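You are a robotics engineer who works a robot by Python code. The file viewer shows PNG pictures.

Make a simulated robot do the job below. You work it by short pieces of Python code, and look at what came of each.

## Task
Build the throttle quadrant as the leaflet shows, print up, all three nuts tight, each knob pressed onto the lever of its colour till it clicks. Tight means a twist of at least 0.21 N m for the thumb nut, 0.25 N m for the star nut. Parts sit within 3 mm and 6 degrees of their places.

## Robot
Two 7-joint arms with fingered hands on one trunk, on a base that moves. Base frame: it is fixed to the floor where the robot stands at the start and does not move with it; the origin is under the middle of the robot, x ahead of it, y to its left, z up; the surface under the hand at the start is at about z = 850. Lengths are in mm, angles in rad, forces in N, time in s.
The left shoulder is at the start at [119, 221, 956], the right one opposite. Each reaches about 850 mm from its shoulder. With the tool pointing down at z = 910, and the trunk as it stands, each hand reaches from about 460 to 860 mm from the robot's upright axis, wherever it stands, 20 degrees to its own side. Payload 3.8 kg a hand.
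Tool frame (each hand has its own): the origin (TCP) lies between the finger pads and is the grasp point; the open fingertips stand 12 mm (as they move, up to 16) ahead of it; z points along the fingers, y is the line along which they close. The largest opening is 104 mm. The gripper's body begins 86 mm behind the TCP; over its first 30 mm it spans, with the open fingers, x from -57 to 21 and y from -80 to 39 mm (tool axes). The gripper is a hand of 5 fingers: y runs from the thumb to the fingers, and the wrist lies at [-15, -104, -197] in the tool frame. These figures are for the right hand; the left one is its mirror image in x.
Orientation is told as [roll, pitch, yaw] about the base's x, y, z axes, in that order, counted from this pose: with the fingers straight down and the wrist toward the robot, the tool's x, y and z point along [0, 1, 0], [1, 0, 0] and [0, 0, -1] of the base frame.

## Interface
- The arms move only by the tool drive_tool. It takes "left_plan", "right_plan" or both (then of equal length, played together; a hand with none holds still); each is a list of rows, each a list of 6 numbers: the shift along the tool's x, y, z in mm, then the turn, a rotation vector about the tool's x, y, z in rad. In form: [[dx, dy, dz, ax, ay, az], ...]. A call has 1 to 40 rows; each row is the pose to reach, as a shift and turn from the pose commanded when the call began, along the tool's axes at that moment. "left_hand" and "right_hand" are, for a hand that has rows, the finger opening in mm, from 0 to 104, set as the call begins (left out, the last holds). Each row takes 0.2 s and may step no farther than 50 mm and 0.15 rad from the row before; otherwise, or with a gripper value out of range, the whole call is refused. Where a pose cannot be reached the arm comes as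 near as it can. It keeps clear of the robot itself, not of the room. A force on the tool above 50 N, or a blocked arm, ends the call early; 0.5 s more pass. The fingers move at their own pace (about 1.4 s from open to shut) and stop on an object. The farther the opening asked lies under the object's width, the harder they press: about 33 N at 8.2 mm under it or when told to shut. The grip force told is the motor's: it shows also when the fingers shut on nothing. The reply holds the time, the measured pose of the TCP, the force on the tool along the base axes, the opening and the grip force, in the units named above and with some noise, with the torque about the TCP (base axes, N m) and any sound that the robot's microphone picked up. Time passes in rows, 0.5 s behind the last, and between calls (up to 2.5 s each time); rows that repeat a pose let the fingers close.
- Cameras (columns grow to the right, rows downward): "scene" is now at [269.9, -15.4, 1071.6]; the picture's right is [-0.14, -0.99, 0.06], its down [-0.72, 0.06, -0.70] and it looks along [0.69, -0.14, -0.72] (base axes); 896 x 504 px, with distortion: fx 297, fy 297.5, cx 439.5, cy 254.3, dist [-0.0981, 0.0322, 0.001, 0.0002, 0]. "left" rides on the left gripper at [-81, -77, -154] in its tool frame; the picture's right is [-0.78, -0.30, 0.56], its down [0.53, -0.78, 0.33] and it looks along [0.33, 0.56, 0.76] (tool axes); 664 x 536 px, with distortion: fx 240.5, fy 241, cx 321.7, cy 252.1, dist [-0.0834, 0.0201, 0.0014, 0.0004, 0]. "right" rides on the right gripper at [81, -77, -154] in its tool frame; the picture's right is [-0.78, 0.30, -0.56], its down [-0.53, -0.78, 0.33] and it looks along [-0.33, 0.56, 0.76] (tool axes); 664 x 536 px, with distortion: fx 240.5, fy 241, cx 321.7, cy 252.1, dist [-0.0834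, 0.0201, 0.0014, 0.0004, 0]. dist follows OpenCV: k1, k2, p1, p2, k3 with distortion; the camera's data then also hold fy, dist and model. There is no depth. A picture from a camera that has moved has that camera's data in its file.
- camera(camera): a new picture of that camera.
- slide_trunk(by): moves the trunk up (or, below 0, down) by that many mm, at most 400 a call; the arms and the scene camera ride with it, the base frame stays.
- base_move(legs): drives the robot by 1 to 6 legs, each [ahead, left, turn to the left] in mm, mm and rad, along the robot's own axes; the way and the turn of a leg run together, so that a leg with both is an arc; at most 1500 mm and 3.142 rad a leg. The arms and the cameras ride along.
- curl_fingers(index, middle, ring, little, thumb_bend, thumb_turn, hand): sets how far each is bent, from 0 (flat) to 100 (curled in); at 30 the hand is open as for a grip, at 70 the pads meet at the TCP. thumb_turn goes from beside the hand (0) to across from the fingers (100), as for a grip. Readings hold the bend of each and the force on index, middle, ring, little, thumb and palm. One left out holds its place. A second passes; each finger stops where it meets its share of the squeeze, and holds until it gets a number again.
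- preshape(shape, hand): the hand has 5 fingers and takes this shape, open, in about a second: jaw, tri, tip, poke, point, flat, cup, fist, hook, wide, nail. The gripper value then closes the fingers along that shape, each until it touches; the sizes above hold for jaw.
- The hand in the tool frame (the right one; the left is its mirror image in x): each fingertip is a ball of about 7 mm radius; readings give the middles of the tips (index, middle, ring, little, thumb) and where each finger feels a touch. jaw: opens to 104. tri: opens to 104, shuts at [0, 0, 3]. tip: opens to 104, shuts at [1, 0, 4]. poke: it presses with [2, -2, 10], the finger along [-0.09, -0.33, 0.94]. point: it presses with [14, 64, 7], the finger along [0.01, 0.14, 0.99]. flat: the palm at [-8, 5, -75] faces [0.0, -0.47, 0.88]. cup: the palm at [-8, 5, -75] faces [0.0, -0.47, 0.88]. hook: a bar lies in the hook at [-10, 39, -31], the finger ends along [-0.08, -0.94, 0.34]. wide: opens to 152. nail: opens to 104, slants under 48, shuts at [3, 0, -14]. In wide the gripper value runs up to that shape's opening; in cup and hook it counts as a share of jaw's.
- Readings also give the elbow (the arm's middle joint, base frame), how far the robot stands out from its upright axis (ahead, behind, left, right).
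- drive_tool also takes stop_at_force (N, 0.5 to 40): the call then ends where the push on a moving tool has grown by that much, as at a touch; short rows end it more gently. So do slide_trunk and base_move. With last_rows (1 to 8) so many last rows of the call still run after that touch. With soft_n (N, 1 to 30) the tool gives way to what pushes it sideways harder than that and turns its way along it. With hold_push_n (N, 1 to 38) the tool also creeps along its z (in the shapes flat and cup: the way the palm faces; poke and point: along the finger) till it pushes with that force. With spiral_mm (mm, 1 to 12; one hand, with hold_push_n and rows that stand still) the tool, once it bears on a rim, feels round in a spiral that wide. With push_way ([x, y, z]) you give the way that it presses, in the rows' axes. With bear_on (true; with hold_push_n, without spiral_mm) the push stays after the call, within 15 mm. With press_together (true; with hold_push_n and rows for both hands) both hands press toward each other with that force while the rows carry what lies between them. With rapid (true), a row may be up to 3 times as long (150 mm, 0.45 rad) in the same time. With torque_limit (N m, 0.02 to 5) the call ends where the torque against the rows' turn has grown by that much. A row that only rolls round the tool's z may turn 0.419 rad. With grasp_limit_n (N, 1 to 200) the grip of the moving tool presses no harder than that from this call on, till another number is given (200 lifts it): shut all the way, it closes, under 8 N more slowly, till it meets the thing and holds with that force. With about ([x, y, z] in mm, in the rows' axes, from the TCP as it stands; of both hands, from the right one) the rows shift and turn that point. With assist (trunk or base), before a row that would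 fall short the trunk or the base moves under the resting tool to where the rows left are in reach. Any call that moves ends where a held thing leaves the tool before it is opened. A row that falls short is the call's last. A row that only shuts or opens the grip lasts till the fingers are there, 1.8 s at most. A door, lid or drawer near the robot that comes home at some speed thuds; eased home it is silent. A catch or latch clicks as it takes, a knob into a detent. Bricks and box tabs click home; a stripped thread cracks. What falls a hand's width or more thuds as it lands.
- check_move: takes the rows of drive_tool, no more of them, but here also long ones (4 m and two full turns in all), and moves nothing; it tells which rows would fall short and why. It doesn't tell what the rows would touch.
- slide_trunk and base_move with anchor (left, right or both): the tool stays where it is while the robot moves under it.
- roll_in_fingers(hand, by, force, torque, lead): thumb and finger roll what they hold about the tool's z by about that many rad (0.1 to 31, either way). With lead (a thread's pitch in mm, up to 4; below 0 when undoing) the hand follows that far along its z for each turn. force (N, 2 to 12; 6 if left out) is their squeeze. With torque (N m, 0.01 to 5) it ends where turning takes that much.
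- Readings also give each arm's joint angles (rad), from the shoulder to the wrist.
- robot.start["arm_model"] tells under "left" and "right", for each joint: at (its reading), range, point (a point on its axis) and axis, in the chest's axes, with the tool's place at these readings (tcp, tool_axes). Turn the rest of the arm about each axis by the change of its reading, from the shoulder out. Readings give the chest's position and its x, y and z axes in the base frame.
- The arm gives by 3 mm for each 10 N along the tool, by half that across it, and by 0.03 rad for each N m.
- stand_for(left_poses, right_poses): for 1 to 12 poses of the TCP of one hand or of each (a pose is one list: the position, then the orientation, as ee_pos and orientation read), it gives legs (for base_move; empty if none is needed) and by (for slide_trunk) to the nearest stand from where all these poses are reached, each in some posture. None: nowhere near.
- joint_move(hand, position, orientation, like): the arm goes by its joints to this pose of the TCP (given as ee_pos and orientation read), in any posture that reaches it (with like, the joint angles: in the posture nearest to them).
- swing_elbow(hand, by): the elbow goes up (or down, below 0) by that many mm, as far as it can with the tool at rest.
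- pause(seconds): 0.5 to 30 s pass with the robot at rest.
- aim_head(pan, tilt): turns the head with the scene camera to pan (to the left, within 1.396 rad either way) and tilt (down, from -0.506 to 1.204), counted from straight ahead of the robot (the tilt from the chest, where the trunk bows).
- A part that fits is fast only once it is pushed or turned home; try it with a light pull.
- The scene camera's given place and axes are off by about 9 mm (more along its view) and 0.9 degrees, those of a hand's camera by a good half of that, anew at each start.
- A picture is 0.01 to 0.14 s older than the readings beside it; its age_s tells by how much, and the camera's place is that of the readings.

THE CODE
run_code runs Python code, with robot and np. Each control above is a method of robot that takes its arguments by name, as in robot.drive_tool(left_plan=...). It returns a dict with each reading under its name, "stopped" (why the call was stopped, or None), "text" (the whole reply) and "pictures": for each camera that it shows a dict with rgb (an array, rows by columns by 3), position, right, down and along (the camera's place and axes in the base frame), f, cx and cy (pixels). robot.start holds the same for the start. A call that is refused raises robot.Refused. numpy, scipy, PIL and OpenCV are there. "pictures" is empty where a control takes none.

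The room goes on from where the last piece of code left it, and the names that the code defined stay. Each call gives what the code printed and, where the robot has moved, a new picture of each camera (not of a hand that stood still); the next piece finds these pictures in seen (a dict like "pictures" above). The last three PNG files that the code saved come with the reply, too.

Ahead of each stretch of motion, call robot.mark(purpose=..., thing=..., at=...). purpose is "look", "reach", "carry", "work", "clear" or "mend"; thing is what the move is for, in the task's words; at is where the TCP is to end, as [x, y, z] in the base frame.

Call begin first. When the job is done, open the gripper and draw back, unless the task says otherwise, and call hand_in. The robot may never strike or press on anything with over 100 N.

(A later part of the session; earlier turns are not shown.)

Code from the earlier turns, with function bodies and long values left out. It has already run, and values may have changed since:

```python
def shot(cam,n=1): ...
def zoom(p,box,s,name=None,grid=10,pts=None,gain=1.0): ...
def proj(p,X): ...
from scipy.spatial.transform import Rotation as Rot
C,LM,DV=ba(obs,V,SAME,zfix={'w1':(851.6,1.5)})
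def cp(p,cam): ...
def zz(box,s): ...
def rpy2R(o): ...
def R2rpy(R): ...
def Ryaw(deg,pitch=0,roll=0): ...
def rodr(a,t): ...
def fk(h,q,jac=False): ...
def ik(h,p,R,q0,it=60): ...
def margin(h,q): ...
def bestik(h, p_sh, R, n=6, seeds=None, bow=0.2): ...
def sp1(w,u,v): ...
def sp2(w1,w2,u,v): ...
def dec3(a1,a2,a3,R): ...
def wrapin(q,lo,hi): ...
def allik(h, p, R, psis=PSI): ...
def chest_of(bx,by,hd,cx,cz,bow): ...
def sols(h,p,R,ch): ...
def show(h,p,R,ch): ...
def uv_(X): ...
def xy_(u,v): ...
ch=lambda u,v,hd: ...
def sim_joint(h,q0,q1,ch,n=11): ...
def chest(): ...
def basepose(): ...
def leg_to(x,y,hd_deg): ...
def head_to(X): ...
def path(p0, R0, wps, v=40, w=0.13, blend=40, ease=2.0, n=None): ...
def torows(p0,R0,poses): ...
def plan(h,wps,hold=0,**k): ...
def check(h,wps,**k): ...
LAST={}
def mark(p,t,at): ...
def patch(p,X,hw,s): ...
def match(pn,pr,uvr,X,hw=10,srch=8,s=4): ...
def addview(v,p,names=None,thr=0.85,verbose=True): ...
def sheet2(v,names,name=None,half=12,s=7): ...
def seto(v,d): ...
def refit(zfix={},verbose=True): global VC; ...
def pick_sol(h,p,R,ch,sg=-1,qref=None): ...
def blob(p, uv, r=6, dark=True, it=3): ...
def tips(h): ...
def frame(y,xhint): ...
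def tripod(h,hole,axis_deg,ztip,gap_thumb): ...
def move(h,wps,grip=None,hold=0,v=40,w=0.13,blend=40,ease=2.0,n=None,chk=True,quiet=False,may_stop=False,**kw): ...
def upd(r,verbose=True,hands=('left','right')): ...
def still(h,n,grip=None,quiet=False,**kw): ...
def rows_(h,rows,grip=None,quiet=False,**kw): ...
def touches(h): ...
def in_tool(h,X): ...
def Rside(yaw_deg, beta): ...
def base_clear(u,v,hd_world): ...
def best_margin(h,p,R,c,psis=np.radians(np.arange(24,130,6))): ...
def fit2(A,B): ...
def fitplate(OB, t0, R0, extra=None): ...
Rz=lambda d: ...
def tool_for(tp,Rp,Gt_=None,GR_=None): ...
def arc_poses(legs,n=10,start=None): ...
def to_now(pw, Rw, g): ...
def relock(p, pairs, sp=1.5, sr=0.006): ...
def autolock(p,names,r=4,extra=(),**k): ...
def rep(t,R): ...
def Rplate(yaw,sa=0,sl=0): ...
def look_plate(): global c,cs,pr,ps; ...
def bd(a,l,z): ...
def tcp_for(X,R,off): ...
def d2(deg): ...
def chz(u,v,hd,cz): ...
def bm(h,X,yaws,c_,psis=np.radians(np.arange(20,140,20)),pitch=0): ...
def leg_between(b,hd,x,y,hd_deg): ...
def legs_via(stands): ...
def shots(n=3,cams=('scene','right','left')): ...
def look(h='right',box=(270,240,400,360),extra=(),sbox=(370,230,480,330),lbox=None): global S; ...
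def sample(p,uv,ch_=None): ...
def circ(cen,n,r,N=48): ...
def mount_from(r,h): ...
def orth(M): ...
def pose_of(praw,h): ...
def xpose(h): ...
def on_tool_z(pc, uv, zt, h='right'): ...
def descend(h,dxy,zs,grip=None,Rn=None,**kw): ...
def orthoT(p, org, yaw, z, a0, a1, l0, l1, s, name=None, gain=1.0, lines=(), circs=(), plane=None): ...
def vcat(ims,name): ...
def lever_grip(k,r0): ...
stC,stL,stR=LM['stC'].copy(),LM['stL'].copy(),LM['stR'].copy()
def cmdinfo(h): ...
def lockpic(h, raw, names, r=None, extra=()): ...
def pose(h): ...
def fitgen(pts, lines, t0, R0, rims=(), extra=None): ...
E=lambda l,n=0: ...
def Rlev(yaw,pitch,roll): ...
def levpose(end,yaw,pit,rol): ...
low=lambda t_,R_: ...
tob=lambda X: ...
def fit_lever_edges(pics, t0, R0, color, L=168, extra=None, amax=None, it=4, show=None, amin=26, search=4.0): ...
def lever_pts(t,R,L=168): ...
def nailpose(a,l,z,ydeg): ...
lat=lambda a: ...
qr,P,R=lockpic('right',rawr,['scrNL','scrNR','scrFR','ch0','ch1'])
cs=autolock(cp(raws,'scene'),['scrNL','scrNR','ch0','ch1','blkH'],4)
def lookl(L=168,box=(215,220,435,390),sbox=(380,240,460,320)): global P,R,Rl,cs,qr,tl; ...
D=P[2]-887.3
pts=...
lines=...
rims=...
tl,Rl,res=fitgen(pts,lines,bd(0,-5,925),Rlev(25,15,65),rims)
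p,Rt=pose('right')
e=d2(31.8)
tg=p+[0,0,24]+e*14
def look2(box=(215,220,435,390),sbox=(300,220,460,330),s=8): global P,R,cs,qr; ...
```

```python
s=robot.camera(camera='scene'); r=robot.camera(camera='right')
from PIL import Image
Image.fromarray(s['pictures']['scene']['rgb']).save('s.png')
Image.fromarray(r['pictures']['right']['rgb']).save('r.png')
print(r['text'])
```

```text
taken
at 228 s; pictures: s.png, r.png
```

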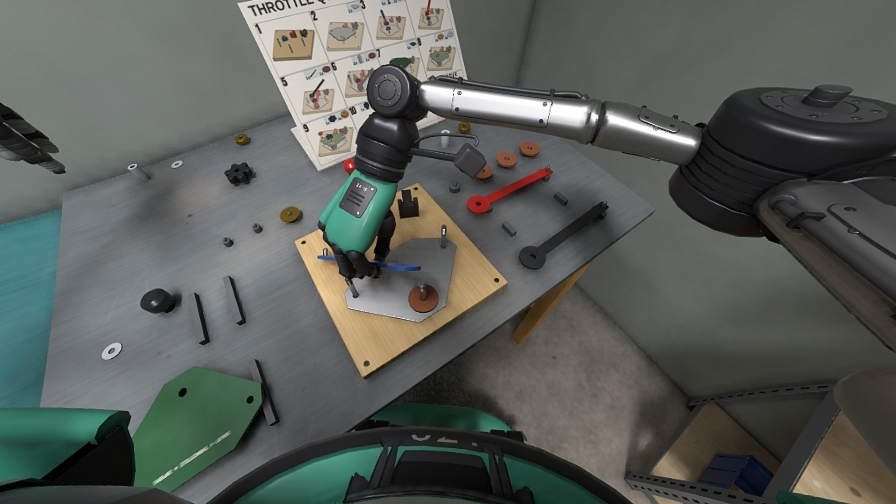

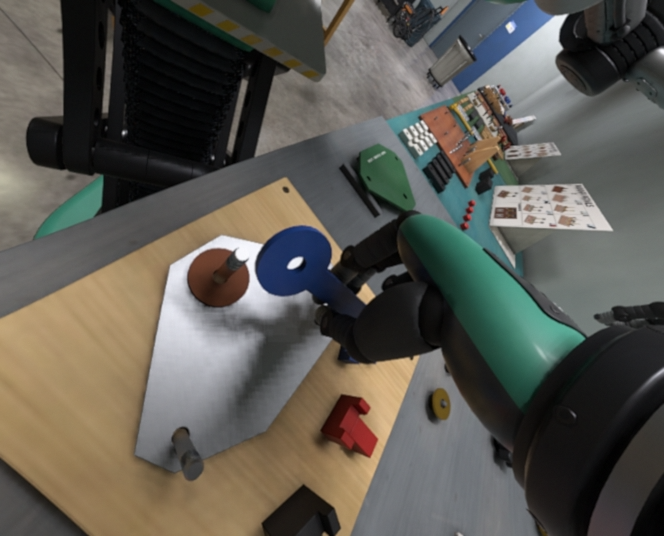

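```python
cs=shot('scene',4); qr_raw=shot('right',4)
zoom(cs,(300,220,450,330),7,'a.png')
zoom(qr_raw,(180,200,420,400),4,'b.png')
print(LAST['r']['text'])
```

```text
t: 228.1
left_ee_pos: [790.2, 236.9, 1020.3]
left_orientation: [0.001, 0.005, 0.089]
left_ft_force: [0.3, 0.2, -0.1]
left_wrist_torque: [-0.01, 0.0, -0.02]
left_gripper_width: 40.7
left_grip_force: 0.1
left_shape: jaw
left_bend: [55.0, 55.0, 55.0, 55.0, 54.0, 100.0]
left_finger forces: [0.0, 0.0, 0.0, 0.0, 0.0, 0.0]
left_fingertips: [[-6.6, 27.1, 4.5], [11.9, 27.5, 4.3], [26.2, 27.7, -0.3], [42.2, 30.3, -12.1], [-0.4, -28.2, 3.1]]
left_joint angles: [1.717, 1.773, -1.419, 1.909, 1.063, -1.414, 1.065]
left_elbow: [481.8, 492.8, 1165.6]
right_ee_pos: [392.3, -15.1, 910.4]
right_orientation: [-0.016, -0.016, 1.791]
right_ft_force: [0.3, -0.3, -0.2]
right_wrist_torque: [0.02, 0.03, 0.0]
right_gripper_width: 5.2
right_grip_force: 2.6
right_shape: tri
right_bend: [71.0, 70.0, 99.0, 100.0, 66.0, 100.0]
right_finger forces: [0.1, 0.2, 0.1, 0.0, 0.5, 0.0]
right_fingertips: [[7.2, 2.9, 2.7], [-8.5, 6.7, 2.8], [-24.4, -5.9, -60.7], [-35.8, -7.3, -66.4], [0.2, -9.8, 1.8]]
right_touch: [-, -, -, -, [0.4, -6.0, -8.8]]
right_joint angles: [1.58, 0.188, -1.59, 1.539, 2.1, -1.34, -1.374]
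right_elbow: [128.9, -254.2, 1125.7]
right joints allow a turn about the tool's z of: [3.84, -1.92]
trunk travel left (down, up): [-238.0, 218.0]
robot x, y, heading: [89.1, 162.1, -0.837]
stands out: [496.0, 336.0, 641.0, 363.0]
chest position: [91.6, 157.1, 1165.3]
chest axes: [[0.6629, -0.7379, -0.1268], [0.7439, 0.6683, -0.0002], [0.0849, -0.0942, 0.9919]]
head pan, tilt: [0.068, 0.864]
at 228 s; pictures: a.png, b.png
```

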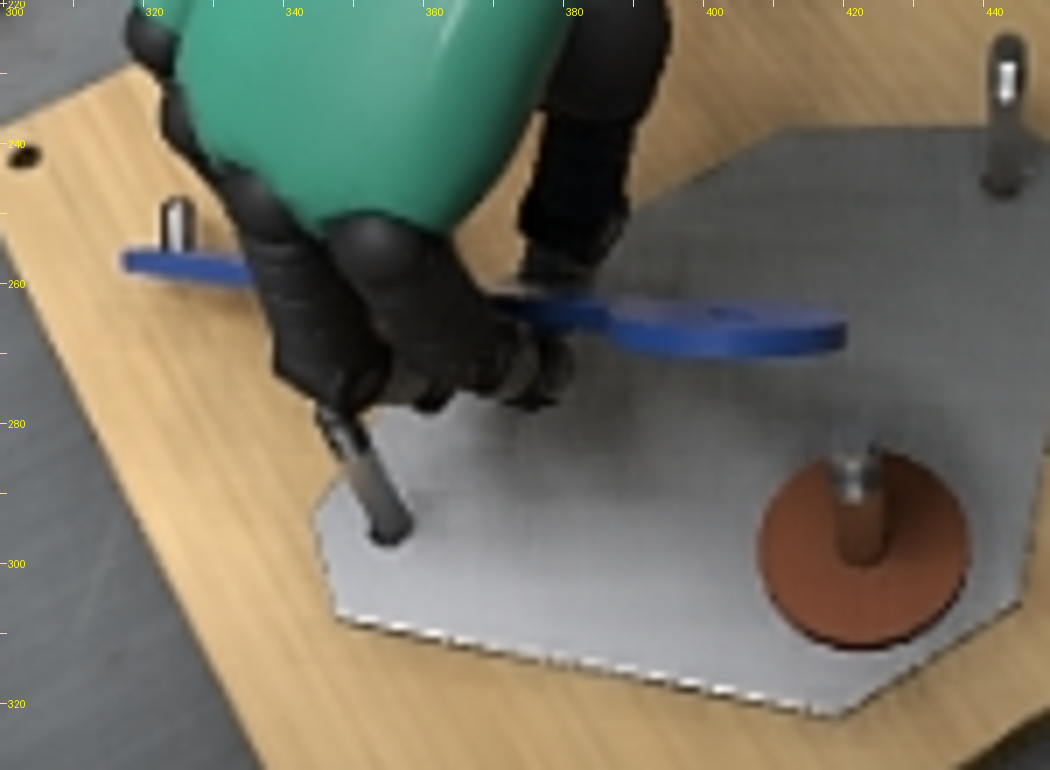

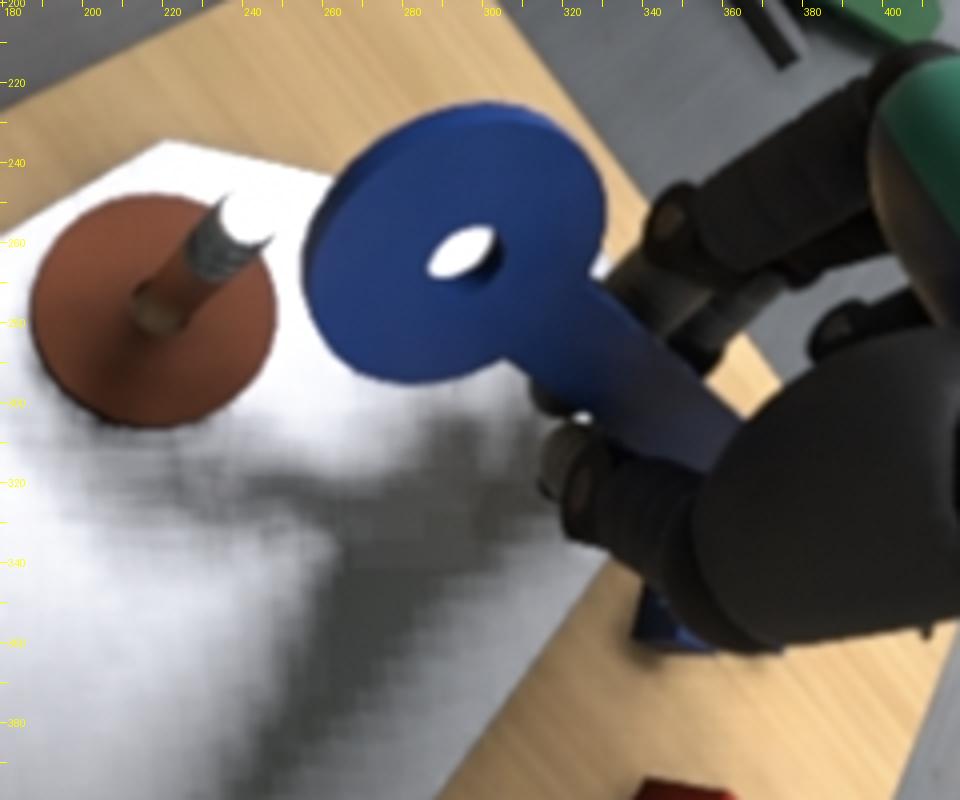

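```python
qr,P,R=lockpic('right',qr_raw,['scrNL','ch0','ch1','gold']); cs=autolock(cp(cs,'scene'),['scrNL','scrNR','ch0','ch1'],4)
print(P, pose('right')[0])
h=lambda x,y:np.array([180+x/4,200+y/4]); s_=lambda x,y:np.array([300+x/7,220+y/7])
pts=[(qr,(0,0,0),h(465,255),1),(cs,(0,0,0),s_(728,313),1),(cs,(160,0,0),s_(178,250),1),(cs,(160,0,12),s_(178,203),.7),(qr,(20.1,9,0),h(590,275),.7),(qr,(20.1,-9,0),h(505,360),.7)]
lines=[(qr,*E(9),h(740,415),.7)]
rims=[(qr,(0,0,0),22,h(*x),1) for x in[(410,383),(606,215),(490,118),(310,285)]]
tl,Rl,f=fitgen(pts,lines,[350,-30,945],Rlev(30,20,55),rims)
print(tl,Rot.from_matrix(Rl).as_euler('ZYX',degrees=True),f.round(1))
for a in(0,60,100,130,168):
    print(a,[tob(tl+Rl@np.array([a,l,n])).round(1) for l,n in[(9,0),(-9,0),(-9,-5)]])
print('tips',[tob(t).round(1) for t in tips('right')])
print('in tool',[((tl+Rl@np.array([a,l,-2.5])-P)@R).round(1) for a in(0,50,60,70) for l in(-9,9)])
Q=lever_pts(tl,Rl)
zoom(qr,(180,200,420,400),4,'b.png',pts=proj(qr,Q)); zoom(cs,(300,220,450,330),7,'a.png',pts=proj(cs,Q))
```

```text
relock [ 1.7 -1.5 -1.6] [-0.02 -0.01 -0.02] res 0.37
relock [-0.3 -0.4  0.5] [-0.03  0.01  0.03] res 0.2
[395.07 -17.23 910.39] [393.39 -15.24 910.6 ]
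[349.48 -35.85 947.64] [23.92 24.48 47.4 ] [ 0.7  0.6 -0.2 -0.  -0.   0.2 -0.1 -0.4 -0.5  0.1 -0.7 -0.3  0.2  0.  -0.1 -0.7 -0.2]
0 [array([ 22.1,  17. , 953.7]), array([ 24.3,   3.8, 941.6]), array([ 21.1,   6.1, 938.5])]
60 [array([ 67.6,  47.1, 928.8]), array([ 69.8,  33.9, 916.7]), array([ 66.6,  36.2, 913.7])]
100 [array([ 98. ,  67.3, 912.2]), array([100.1,  54.1, 900.2]), array([ 96.9,  56.4, 897.1])]
130 [array([120.7,  82.3, 899.8]), array([122.9,  69.1, 887.7]), array([119.7,  71.4, 884.7])]
168 [array([149.5, 101.4, 884.1]), array([151.7,  88.3, 872. ]), array([148.5,  90.6, 868.9])]
tips [array([ 55.3,  38. , 907.8]), array([ 68.4,  47.5, 908.1]), array([ 86.9,  40.5, 971.7]), array([ 97.9,  43.4, 977.7]), array([ 66.6,  28.9, 908.7])]
in tool [array([ 50.6, -12.6, -30.7]), array([ 47.4,   0.7, -42.5]), array([ 6.3, -4. , -9.1]), array([  3.2,   9.2, -20.9]), array([-2.5, -2.3, -4.8]), array([ -5.7,  11. , -16.6]), array([-11.4,  -0.5,  -0.5]), array([-14.6,  12.7, -12.3])]
at 228 s; pictures: scene, b.png, a.png
```

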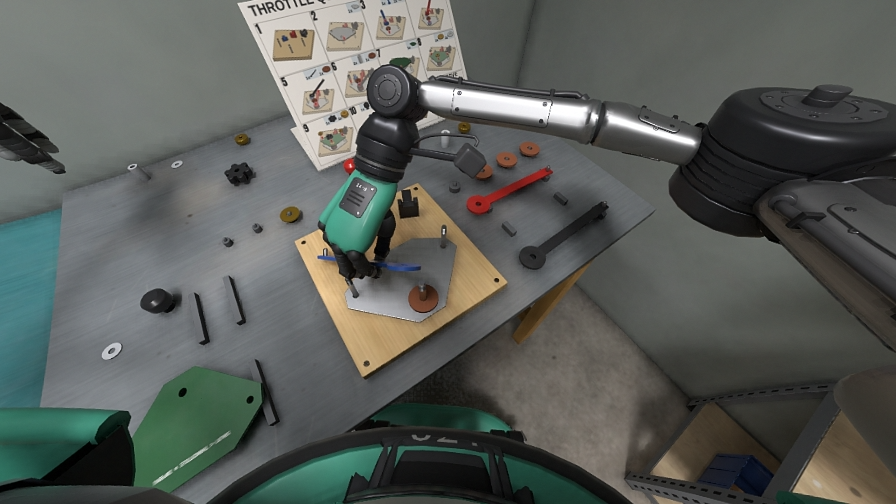

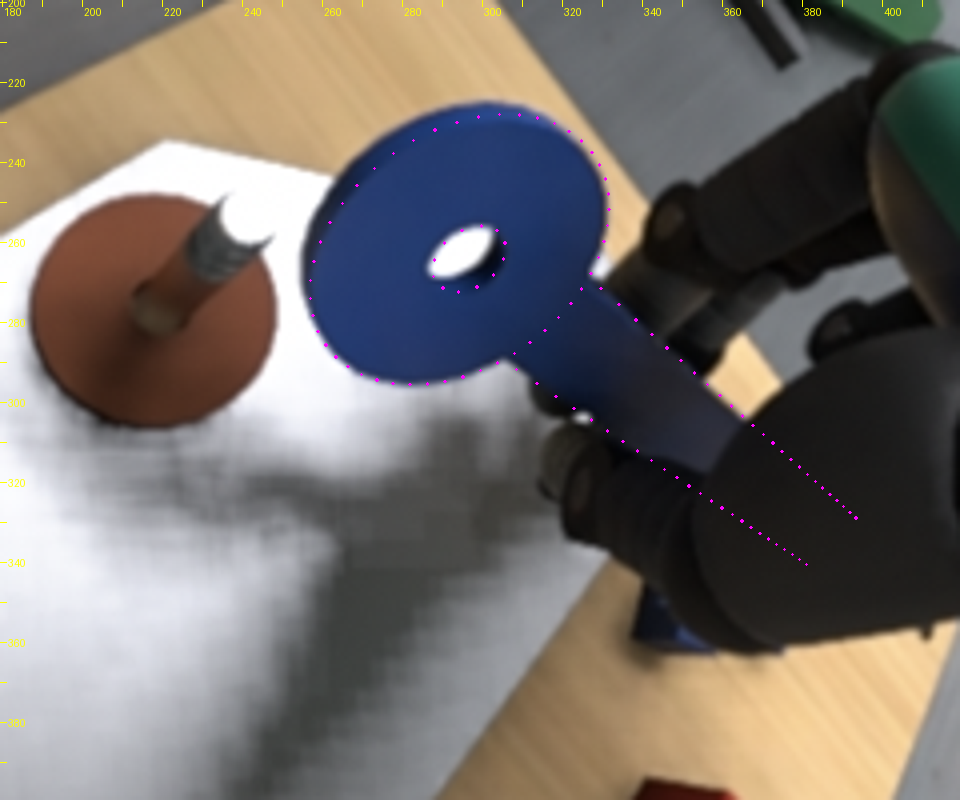

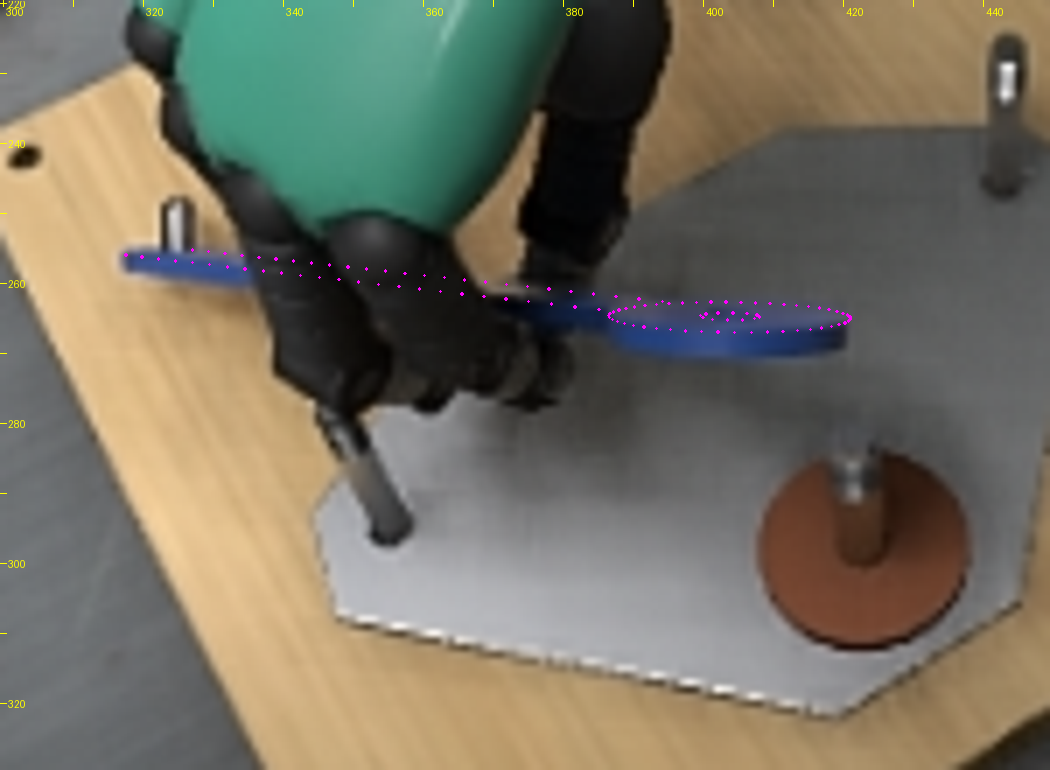

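```python
p,Rc=pose('right'); G=tl+Rl@np.array([60,-4,-2.5])+(p-P)
Q=Rot.from_rotvec(np.radians(-18)*d2(114)).as_matrix()
pn=G+Q@(p-G)+np.array([0,0,14.])+6*d2(24); Rn=Q@Rc
Gt=(tl-P)@R; GR=R.T@Rl
mark('mend','blue lever',pn)
r=move('right',[(pn,Rn)],v=6,w=0.05)
def lookb(box=(200,190,440,390),sbox=(300,210,460,320),L=168):
    global qr,cs,P,R,tl,Rl
    rawr=shot('right',4); raws=shot('scene',4)
    qr,P,R=lockpic('right',rawr,['scrNL','scrNR','ch0','ch1','gold']); cs=autolock(cp(raws,'scene'),['scrNL','scrNR','ch0','ch1'],4)
    tl,Rl=P+R@Gt,R@GR; print('hub',tob(tl).round(1),'ypr',Rot.from_matrix(Rl).as_euler('ZYX',degrees=True).round(1),'true-cmd',(P-pose('right')[0]).round(2))
    Q=lever_pts(tl,Rl,L)
    zoom(qr,box,4,'a.png',gain=1.3,pts=proj(qr,Q)); zoom(cs,sbox,6,'b.png',gain=1.3,pts=proj(cs,Q))
lookb()
```

```text
t230.2 right [401.2 -13.2 925.1] [-18.7  -4.5 103.5] F [0.4, -0.1, -0.5] T [0.03, 0.03, 0.02] w 5.2 g 3.6 ff [0.1, 0.4, 0.0, 0.0, 0.5, 0.0] q [ 1.5   0.36 -1.51  1.74  2.05 -1.13 -1.52]
  >> right_touch: [-, [-12.3, 2.6, -0.9], -, -, [-2.4, -4.8, -5.4]]
  >> right joints allow a turn about the tool's z of: [0.873, -2.094]
relock [ 0.9 -1.4 -2.2] [-0.03 -0.   -0.01] res 0.25
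relock [-0.5 -0.6  0.6] [-0.01  0.02  0.03] res 0.15
hub [ 22.2  10.  942.2] ypr [23.8  6.5 47.5] true-cmd [ 1.12 -2.14 -1.97]
at 230 s; pictures: scene, right, a.png, b.png
```

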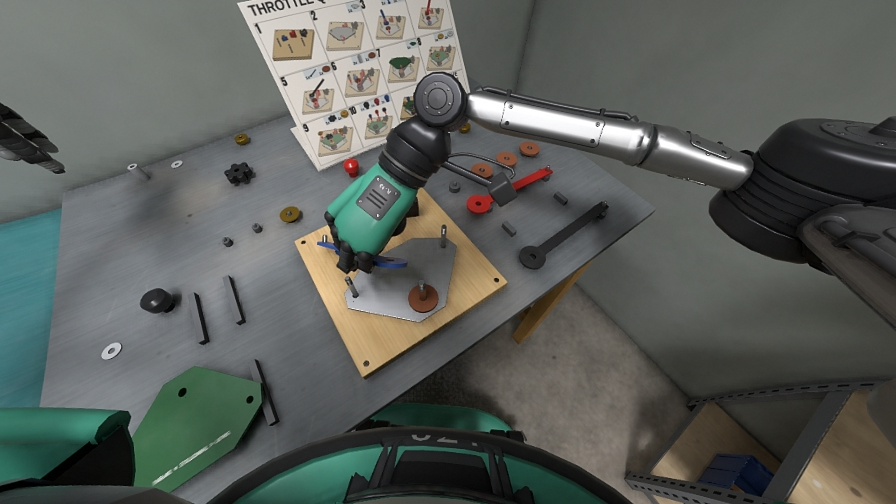

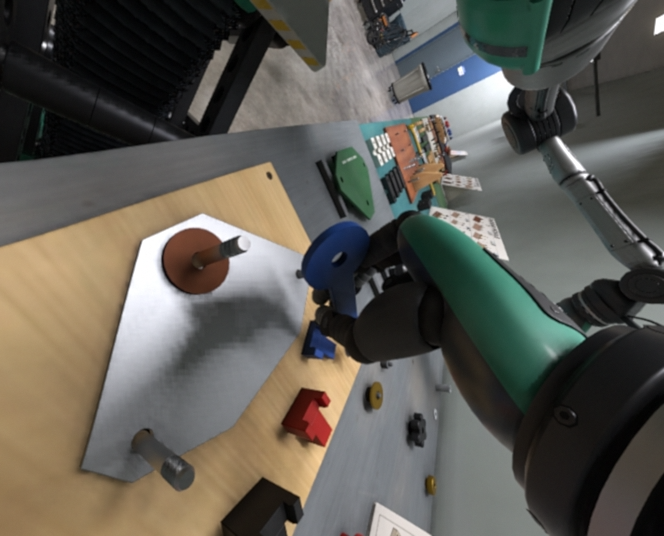

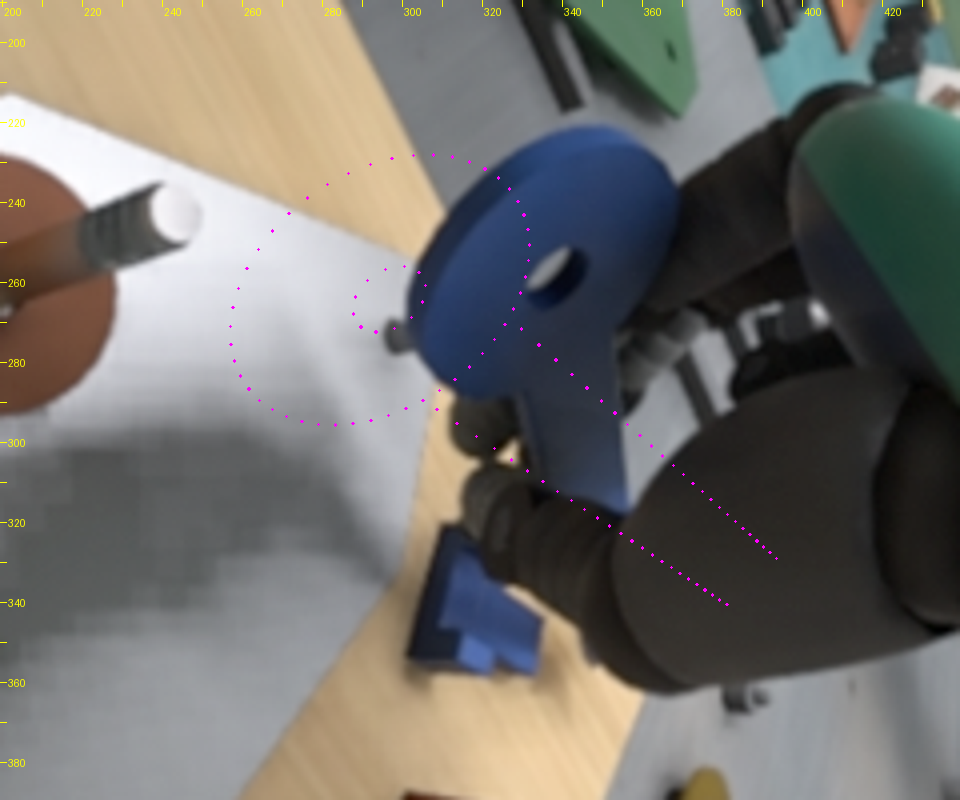

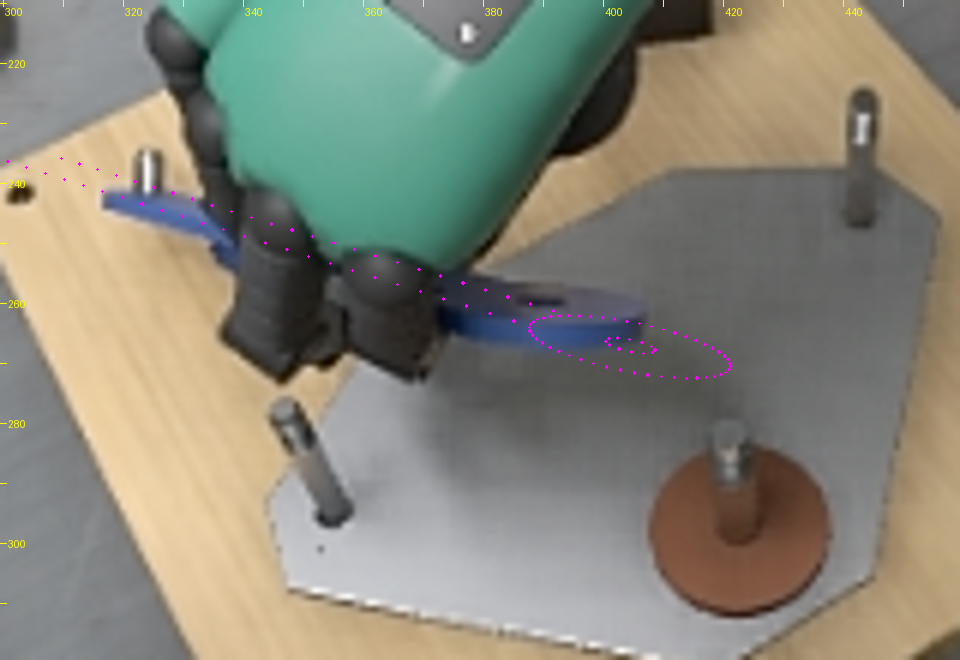

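```python
h=lambda x,y:np.array([200+x/4,190+y/4]); s_=lambda x,y:np.array([300+x/6,210+y/6])
pts=[(qr,(0,0,0),h(556,277),1),(cs,(0,0,0),s_(540,300),1),(cs,(160,0,0),s_(148,195),1),(cs,(160,0,12),s_(148,155),.7),(qr,(20.1,9,0),h(617,335),.7),(qr,(20.1,-9,0),h(515,395),.7)]
lines=[(qr,*E(9),h(627,500),.7),(qr,*E(-9),h(535,470),.7)]
rims=[(qr,(0,0,0),22,h(*x),1) for x in[(678,200),(610,143),(425,330),(470,398)]]
tl,Rl,f=fitgen(pts,lines,[360,-30,955],Rlev(20,30,47),rims)
print(tl,Rot.from_matrix(Rl).as_euler('ZYX',degrees=True),f.round(1))
def rep():
    for a in(0,60,100,130,168):
        print(a,[tob(tl+Rl@np.array([a,l,n])).round(1) for l,n in[(9,0),(-9,0),(-9,-5)]])
    print('tips',[tob(t).round(1) for t in tips('right')])
    print('in tool',[((tl+Rl@np.array([a,l,-2.5])-P)@R).round(1) for a in(0,50,60,70) for l in(-9,9)])
rep()
Q=lever_pts(tl,Rl)
zoom(qr,(200,190,440,390),4,'b.png',pts=proj(qr,Q)); zoom(cs,(300,210,460,320),6,'a.png',pts=proj(cs,Q))
for k in('scrFL','scrFR','scrNL','scrNR'): print(k,tob(LM[k]).round(1))
```

```text
[359.68 -23.81 958.81] [13.93 26.21 43.18] [ 0.1  1.   0.1  0.6  0.4  0.3  0.5 -0.4 -0.5 -1.1  1.1 -0.7  0.1  0.7  0.1  0.5 -0.7 -0.1]
0 [array([ 31.1,  31. , 964.3]), array([ 31.4,  16.8, 953.3]), array([ 28.5,  19.3, 950. ])]
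60 [array([ 80.4,  52.5, 937.8]), array([ 80.7,  38.3, 926.8]), array([ 77.9,  40.8, 923.5])]
100 [array([113.3,  66.9, 920.2]), array([113.6,  52.7, 909.1]), array([110.8,  55.2, 905.8])]
130 [array([138. ,  77.6, 906.9]), array([138.3,  63.4, 895.9]), array([135.4,  65.9, 892.6])]
168 [array([169.3,  91.3, 890.1]), array([169.5,  77. , 879.1]), array([166.7,  79.5, 875.8])]
tips [array([ 63.5,  43.5, 919.3]), array([ 75.9,  52.5, 924.6]), array([ 77.5,  34.3, 988.7]), array([ 86.6,  35.8, 997.6]), array([ 74.4,  34.1, 921.5])]
in tool [array([ 35.3,  -2.4, -43.5]), array([ 27.1,  11.6, -51.3]), array([-0.1, -3.7, -8.3]), array([ -8.4,  10.3, -16.1]), array([-7.2, -3.9, -1.2]), array([-15.5,  10.1,  -9. ]), array([-14.3,  -4.2,   5.8]), array([-22.6,   9.8,  -2. ])]
scrFL [202.1 112.3 869.2]
scrFR [ 202.1 -111.9  869.2]
scrNL [-35.4 111.9 869.2]
scrNR [ -35.3 -112.4  869.1]
at 230 s; pictures: b.png, a.png
```

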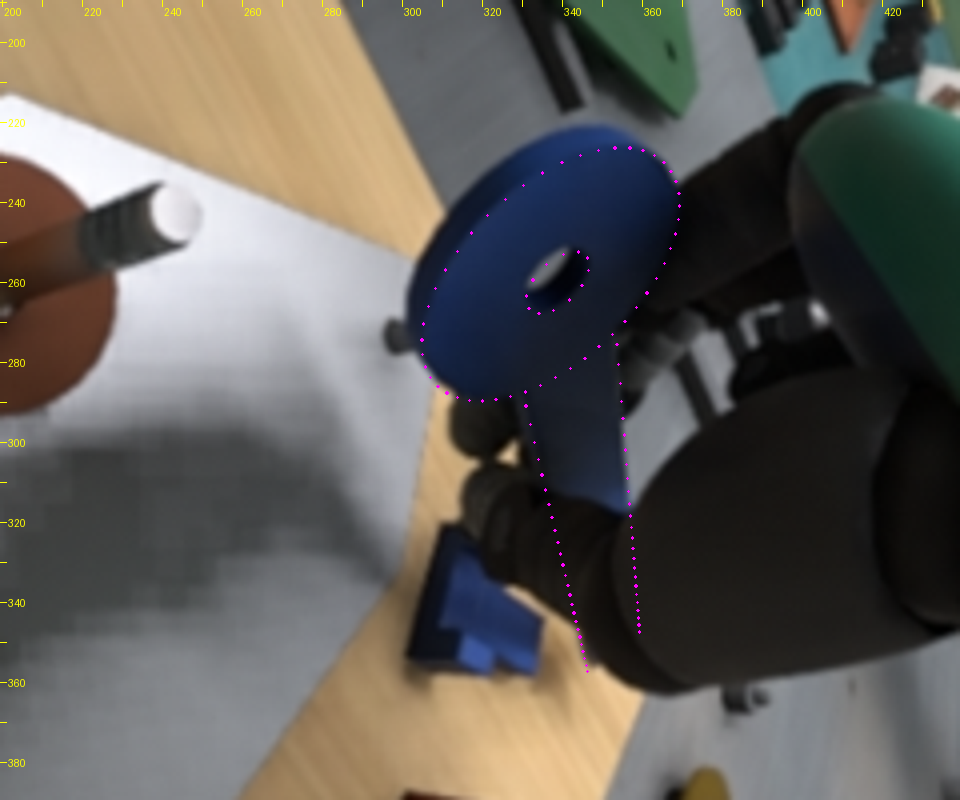

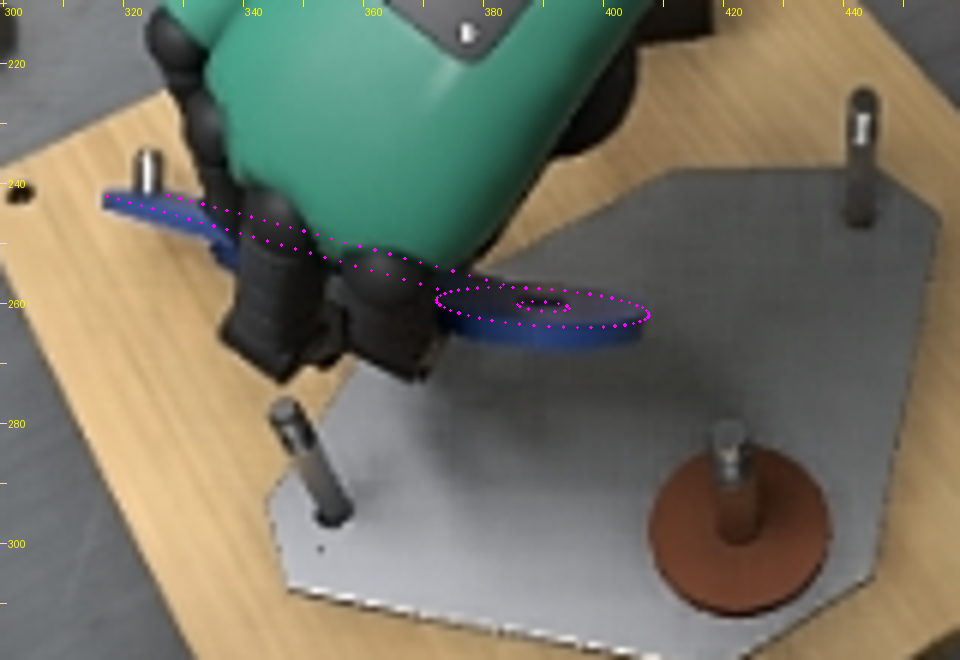

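```python
p,Rc=pose('right'); Gt=(tl-P)@R; GR=R.T@Rl
pn=p+np.array([0,0,20.])
mark('mend','blue lever',pn)
r=move('right',[(pn,Rc)],v=6,w=0.05)
lookb((230,190,470,390))
```

```text
t231.5 right [401.6 -11.4 942.9] [-18.7  -4.5 103.5] F [1.0, 0.3, -1.4] T [0.02, 0.01, 0.02] w 5.2 g 3.8 ff [0.0, 0.4, 0.0, 0.0, 0.5, 0.1] q [ 1.53  0.36 -1.48  1.74  2.07 -1.16 -1.5 ]
  >> right_touch: [-, [-13.2, 2.5, 0.1], -, -, [-2.2, -5.1, -4.7]]
  >> right joints allow a turn about the tool's z of: [0.873, -2.094]
relock [ 1.7 -1.  -1.1] [-0.02 -0.01 -0.02] res 0.19
relock [-0.4 -0.5  0.6] [-0.02  0.01  0.04] res 0.13
hub [ 32.2  23.7 980. ] ypr [14.  26.1 43.2] true-cmd [ 2.08 -2.41 -0.74]
at 232 s; pictures: scene, right, a.png, b.png
```

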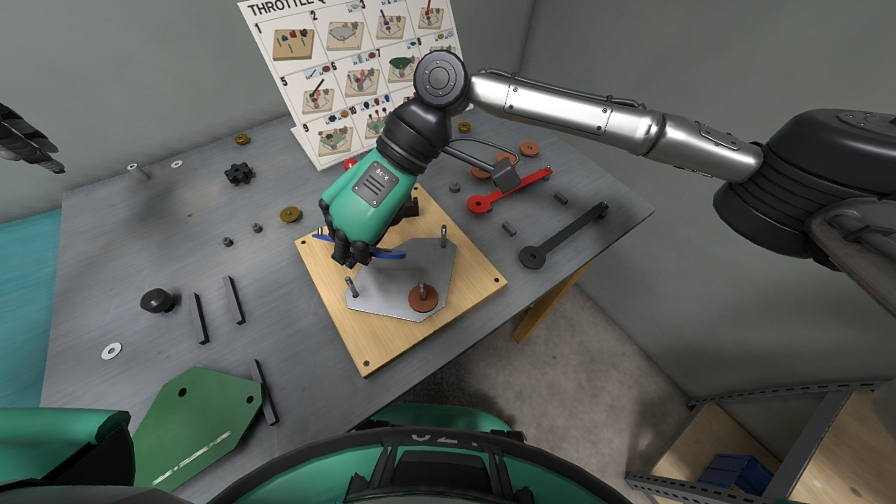

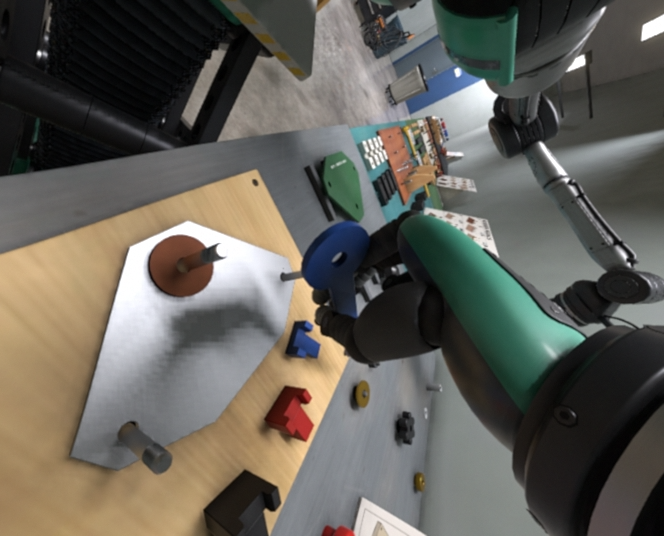

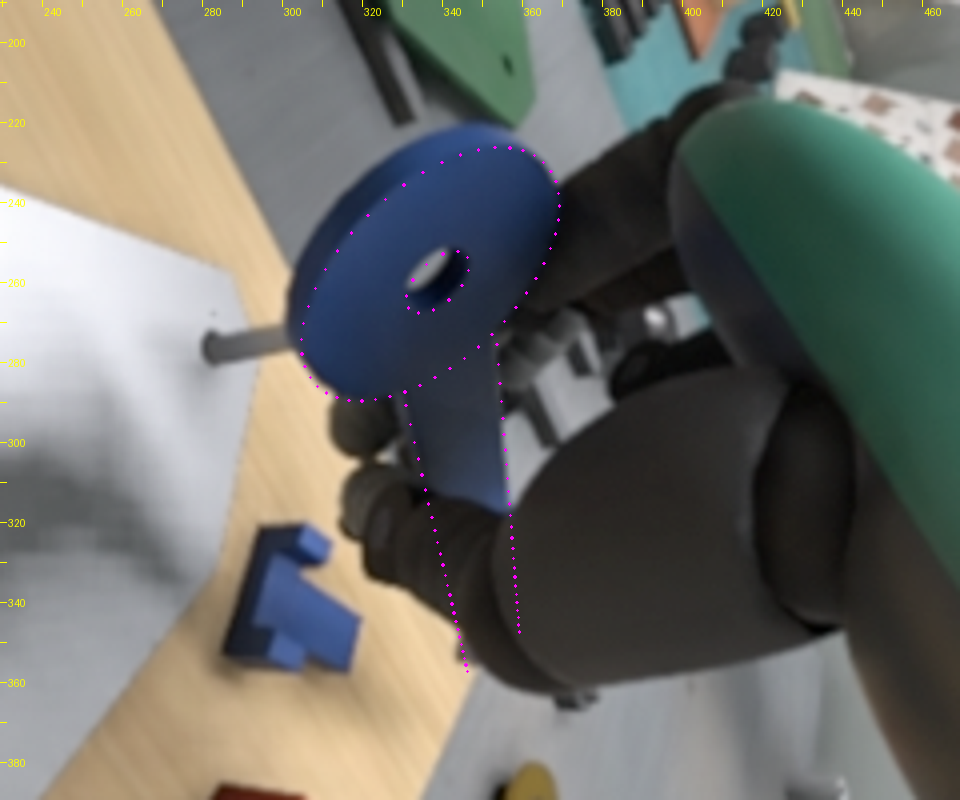

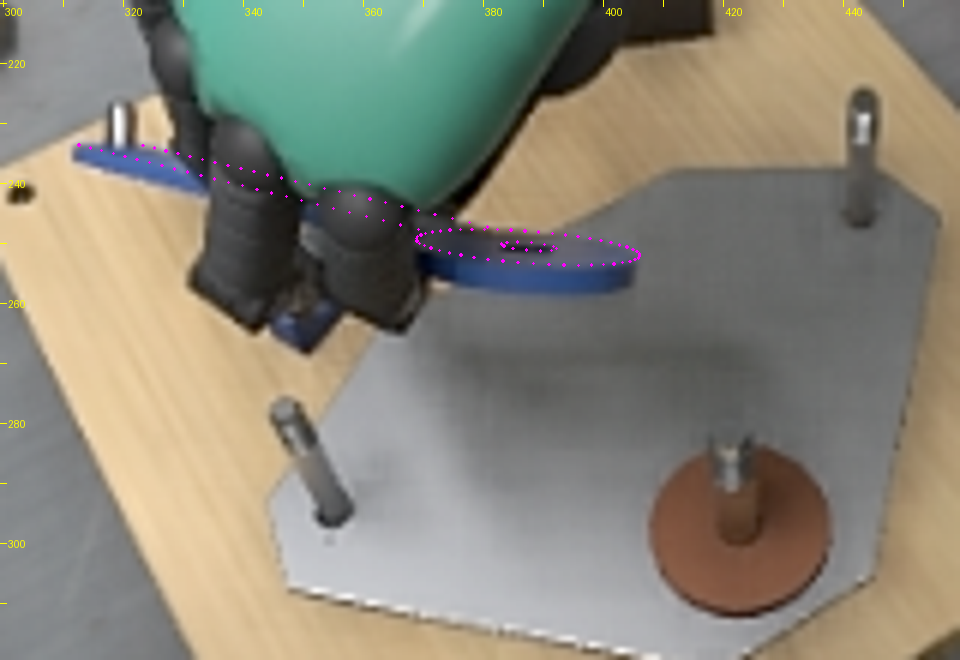

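```python
p,Rc=pose('right'); off=P-p
Gtool=Gt+GR@np.array([60,-9,-2.5]); print(Gtool, tob(P+R@Gtool))
dy=-9.6-14.0
R1=Rz(dy)@Rc; R2=Rot.from_rotvec(np.radians(18)*d2(114+dy)).as_matrix()@R1
print(Rot.from_matrix(R2@Ryaw(0).T).as_euler('ZYX',degrees=True))
w1_=bd(110,-7,946)-R1@Gtool-off; w2_=bd(110,-7,924)-R1@Gtool-off; w3_=bd(110,-7,889)-R2@Gtool-off
print(w1_,w2_,w3_,p)
mark('mend','blue lever',w3_)
r=move('right',[(w1_,R1),(w2_,R1)],v=12,w=0.06,blend=10)
lookb((230,190,470,390),(320,180,480,310))
```

```text
[-7.24 -3.91 -1.23] [ 80.27  39.49 946.49]
[78.98 -0.79 -1.25]
[424.48 -59.83 943.53] [424.48 -59.83 921.53] [423.77 -59.83 888.41] [401.29 -11.71 944.06]
t234.1 right [424.5 -59.6 921.7] [-18.9  -4.3  79.8] F [0.4, 0.6, -0.2] T [0.0, 0.0, -0.04] w 5.2 g 2.8 ff [0.0, 0.3, 0.0, 0.0, 0.4, 0.0] q [ 1.55  0.49 -1.57  1.81  1.9  -0.89 -1.18]
  >> right_touch: [-, -, -, -, [-2.4, -5.7, -5.0]]
  >> right joints allow a turn about the tool's z of: [0.524, -2.443]
relock [ 0.3 -1.4 -1.1] [-0.01  0.   -0.02] res 0.42
relock [-0.4 -0.5  0.6] [-0.01  0.01  0.03] res 0.16
hub [ 58.2  -0.5 957.6] ypr [-9.8 26.1 43. ] true-cmd [ 0.92 -0.63 -0.45]
at 234 s; pictures: scene, right, a.png, b.png
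```

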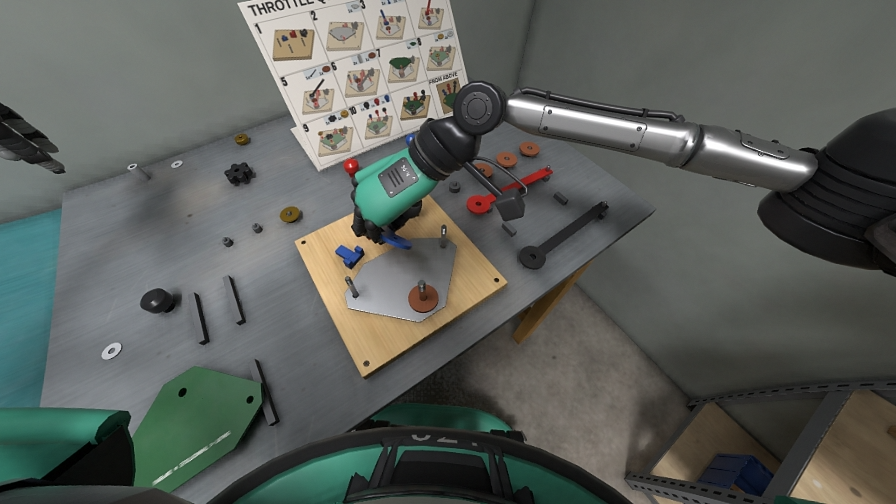

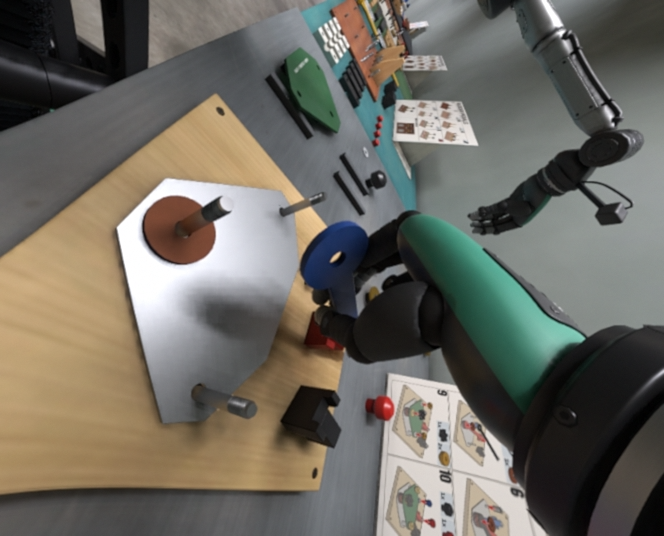

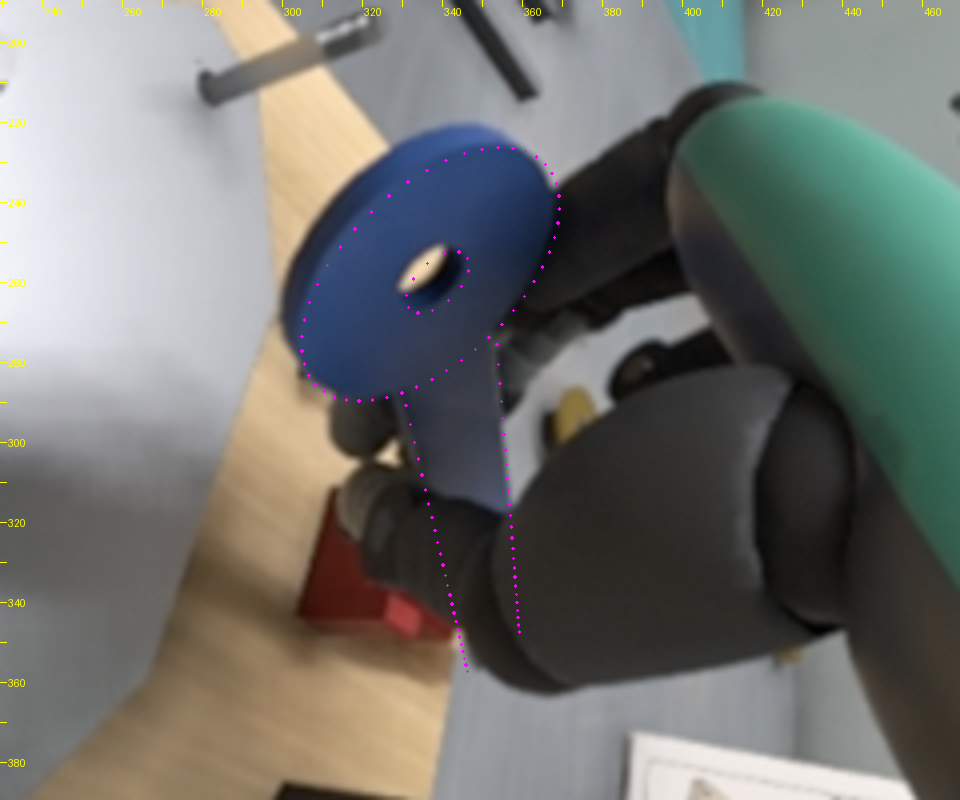

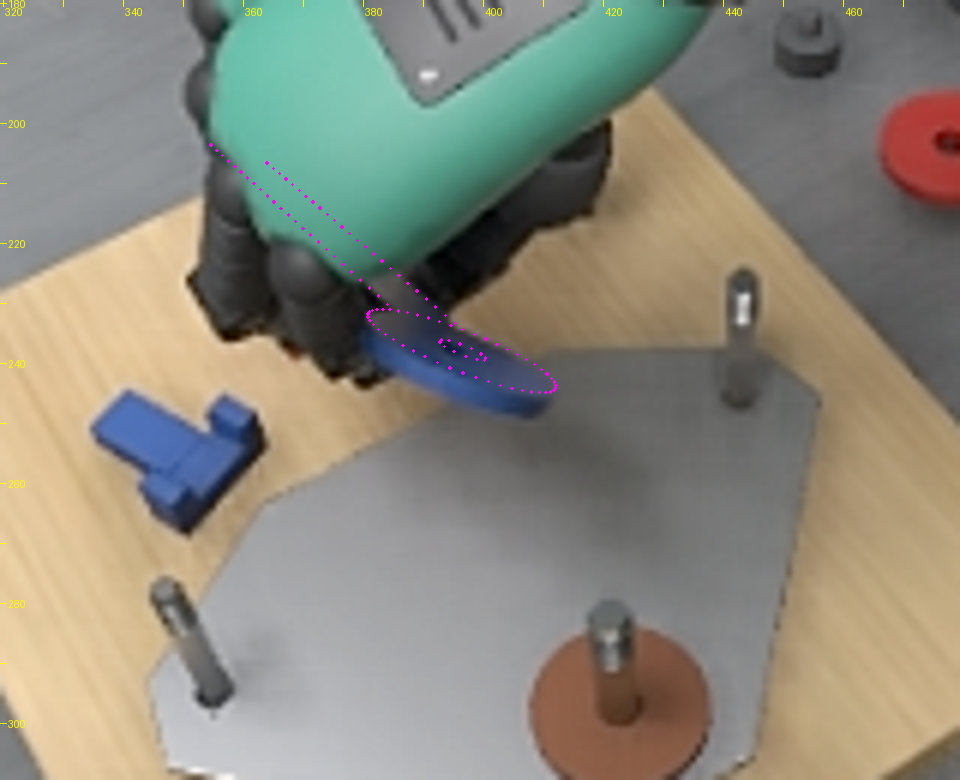

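```python
r=move('right',[(w3_+[1,-1,-0.5],R2)],v=7,w=0.06,stop_at_force=4)
lookb((200,190,440,390),(320,180,480,310))
```

```text
t236.2 right [425.2 -60.2 888.4] [-1.3 -0.7 79. ] F [0.4, -0.1, 1.0] T [0.02, 0.01, 0.0] w 5.2 g 3.0 ff [0.4, 0.0, 0.1, 0.1, 0.3, 0.0] q [ 1.55  0.29 -1.61  1.53  2.01 -1.13 -1.14]
  >> right_touch: [[7.5, -1.4, -3.0], -, -, -, [-0.4, -4.1, -5.3]]
  >> right joints allow a turn about the tool's z of: [3.665, -2.094]
relock [ 0.7 -0.7 -0.6] [-0.01 -0.   -0.01] res 0.13
relock [-0.3 -0.4  0.5] [-0.03  0.01  0.03] res 0.18
hub [ 71.8   0.2 936.4] ypr [-12.3  43.5  38.5] true-cmd [ 0.75 -1.46  0.21]
at 236 s; pictures: scene, right, a.png, b.png
```

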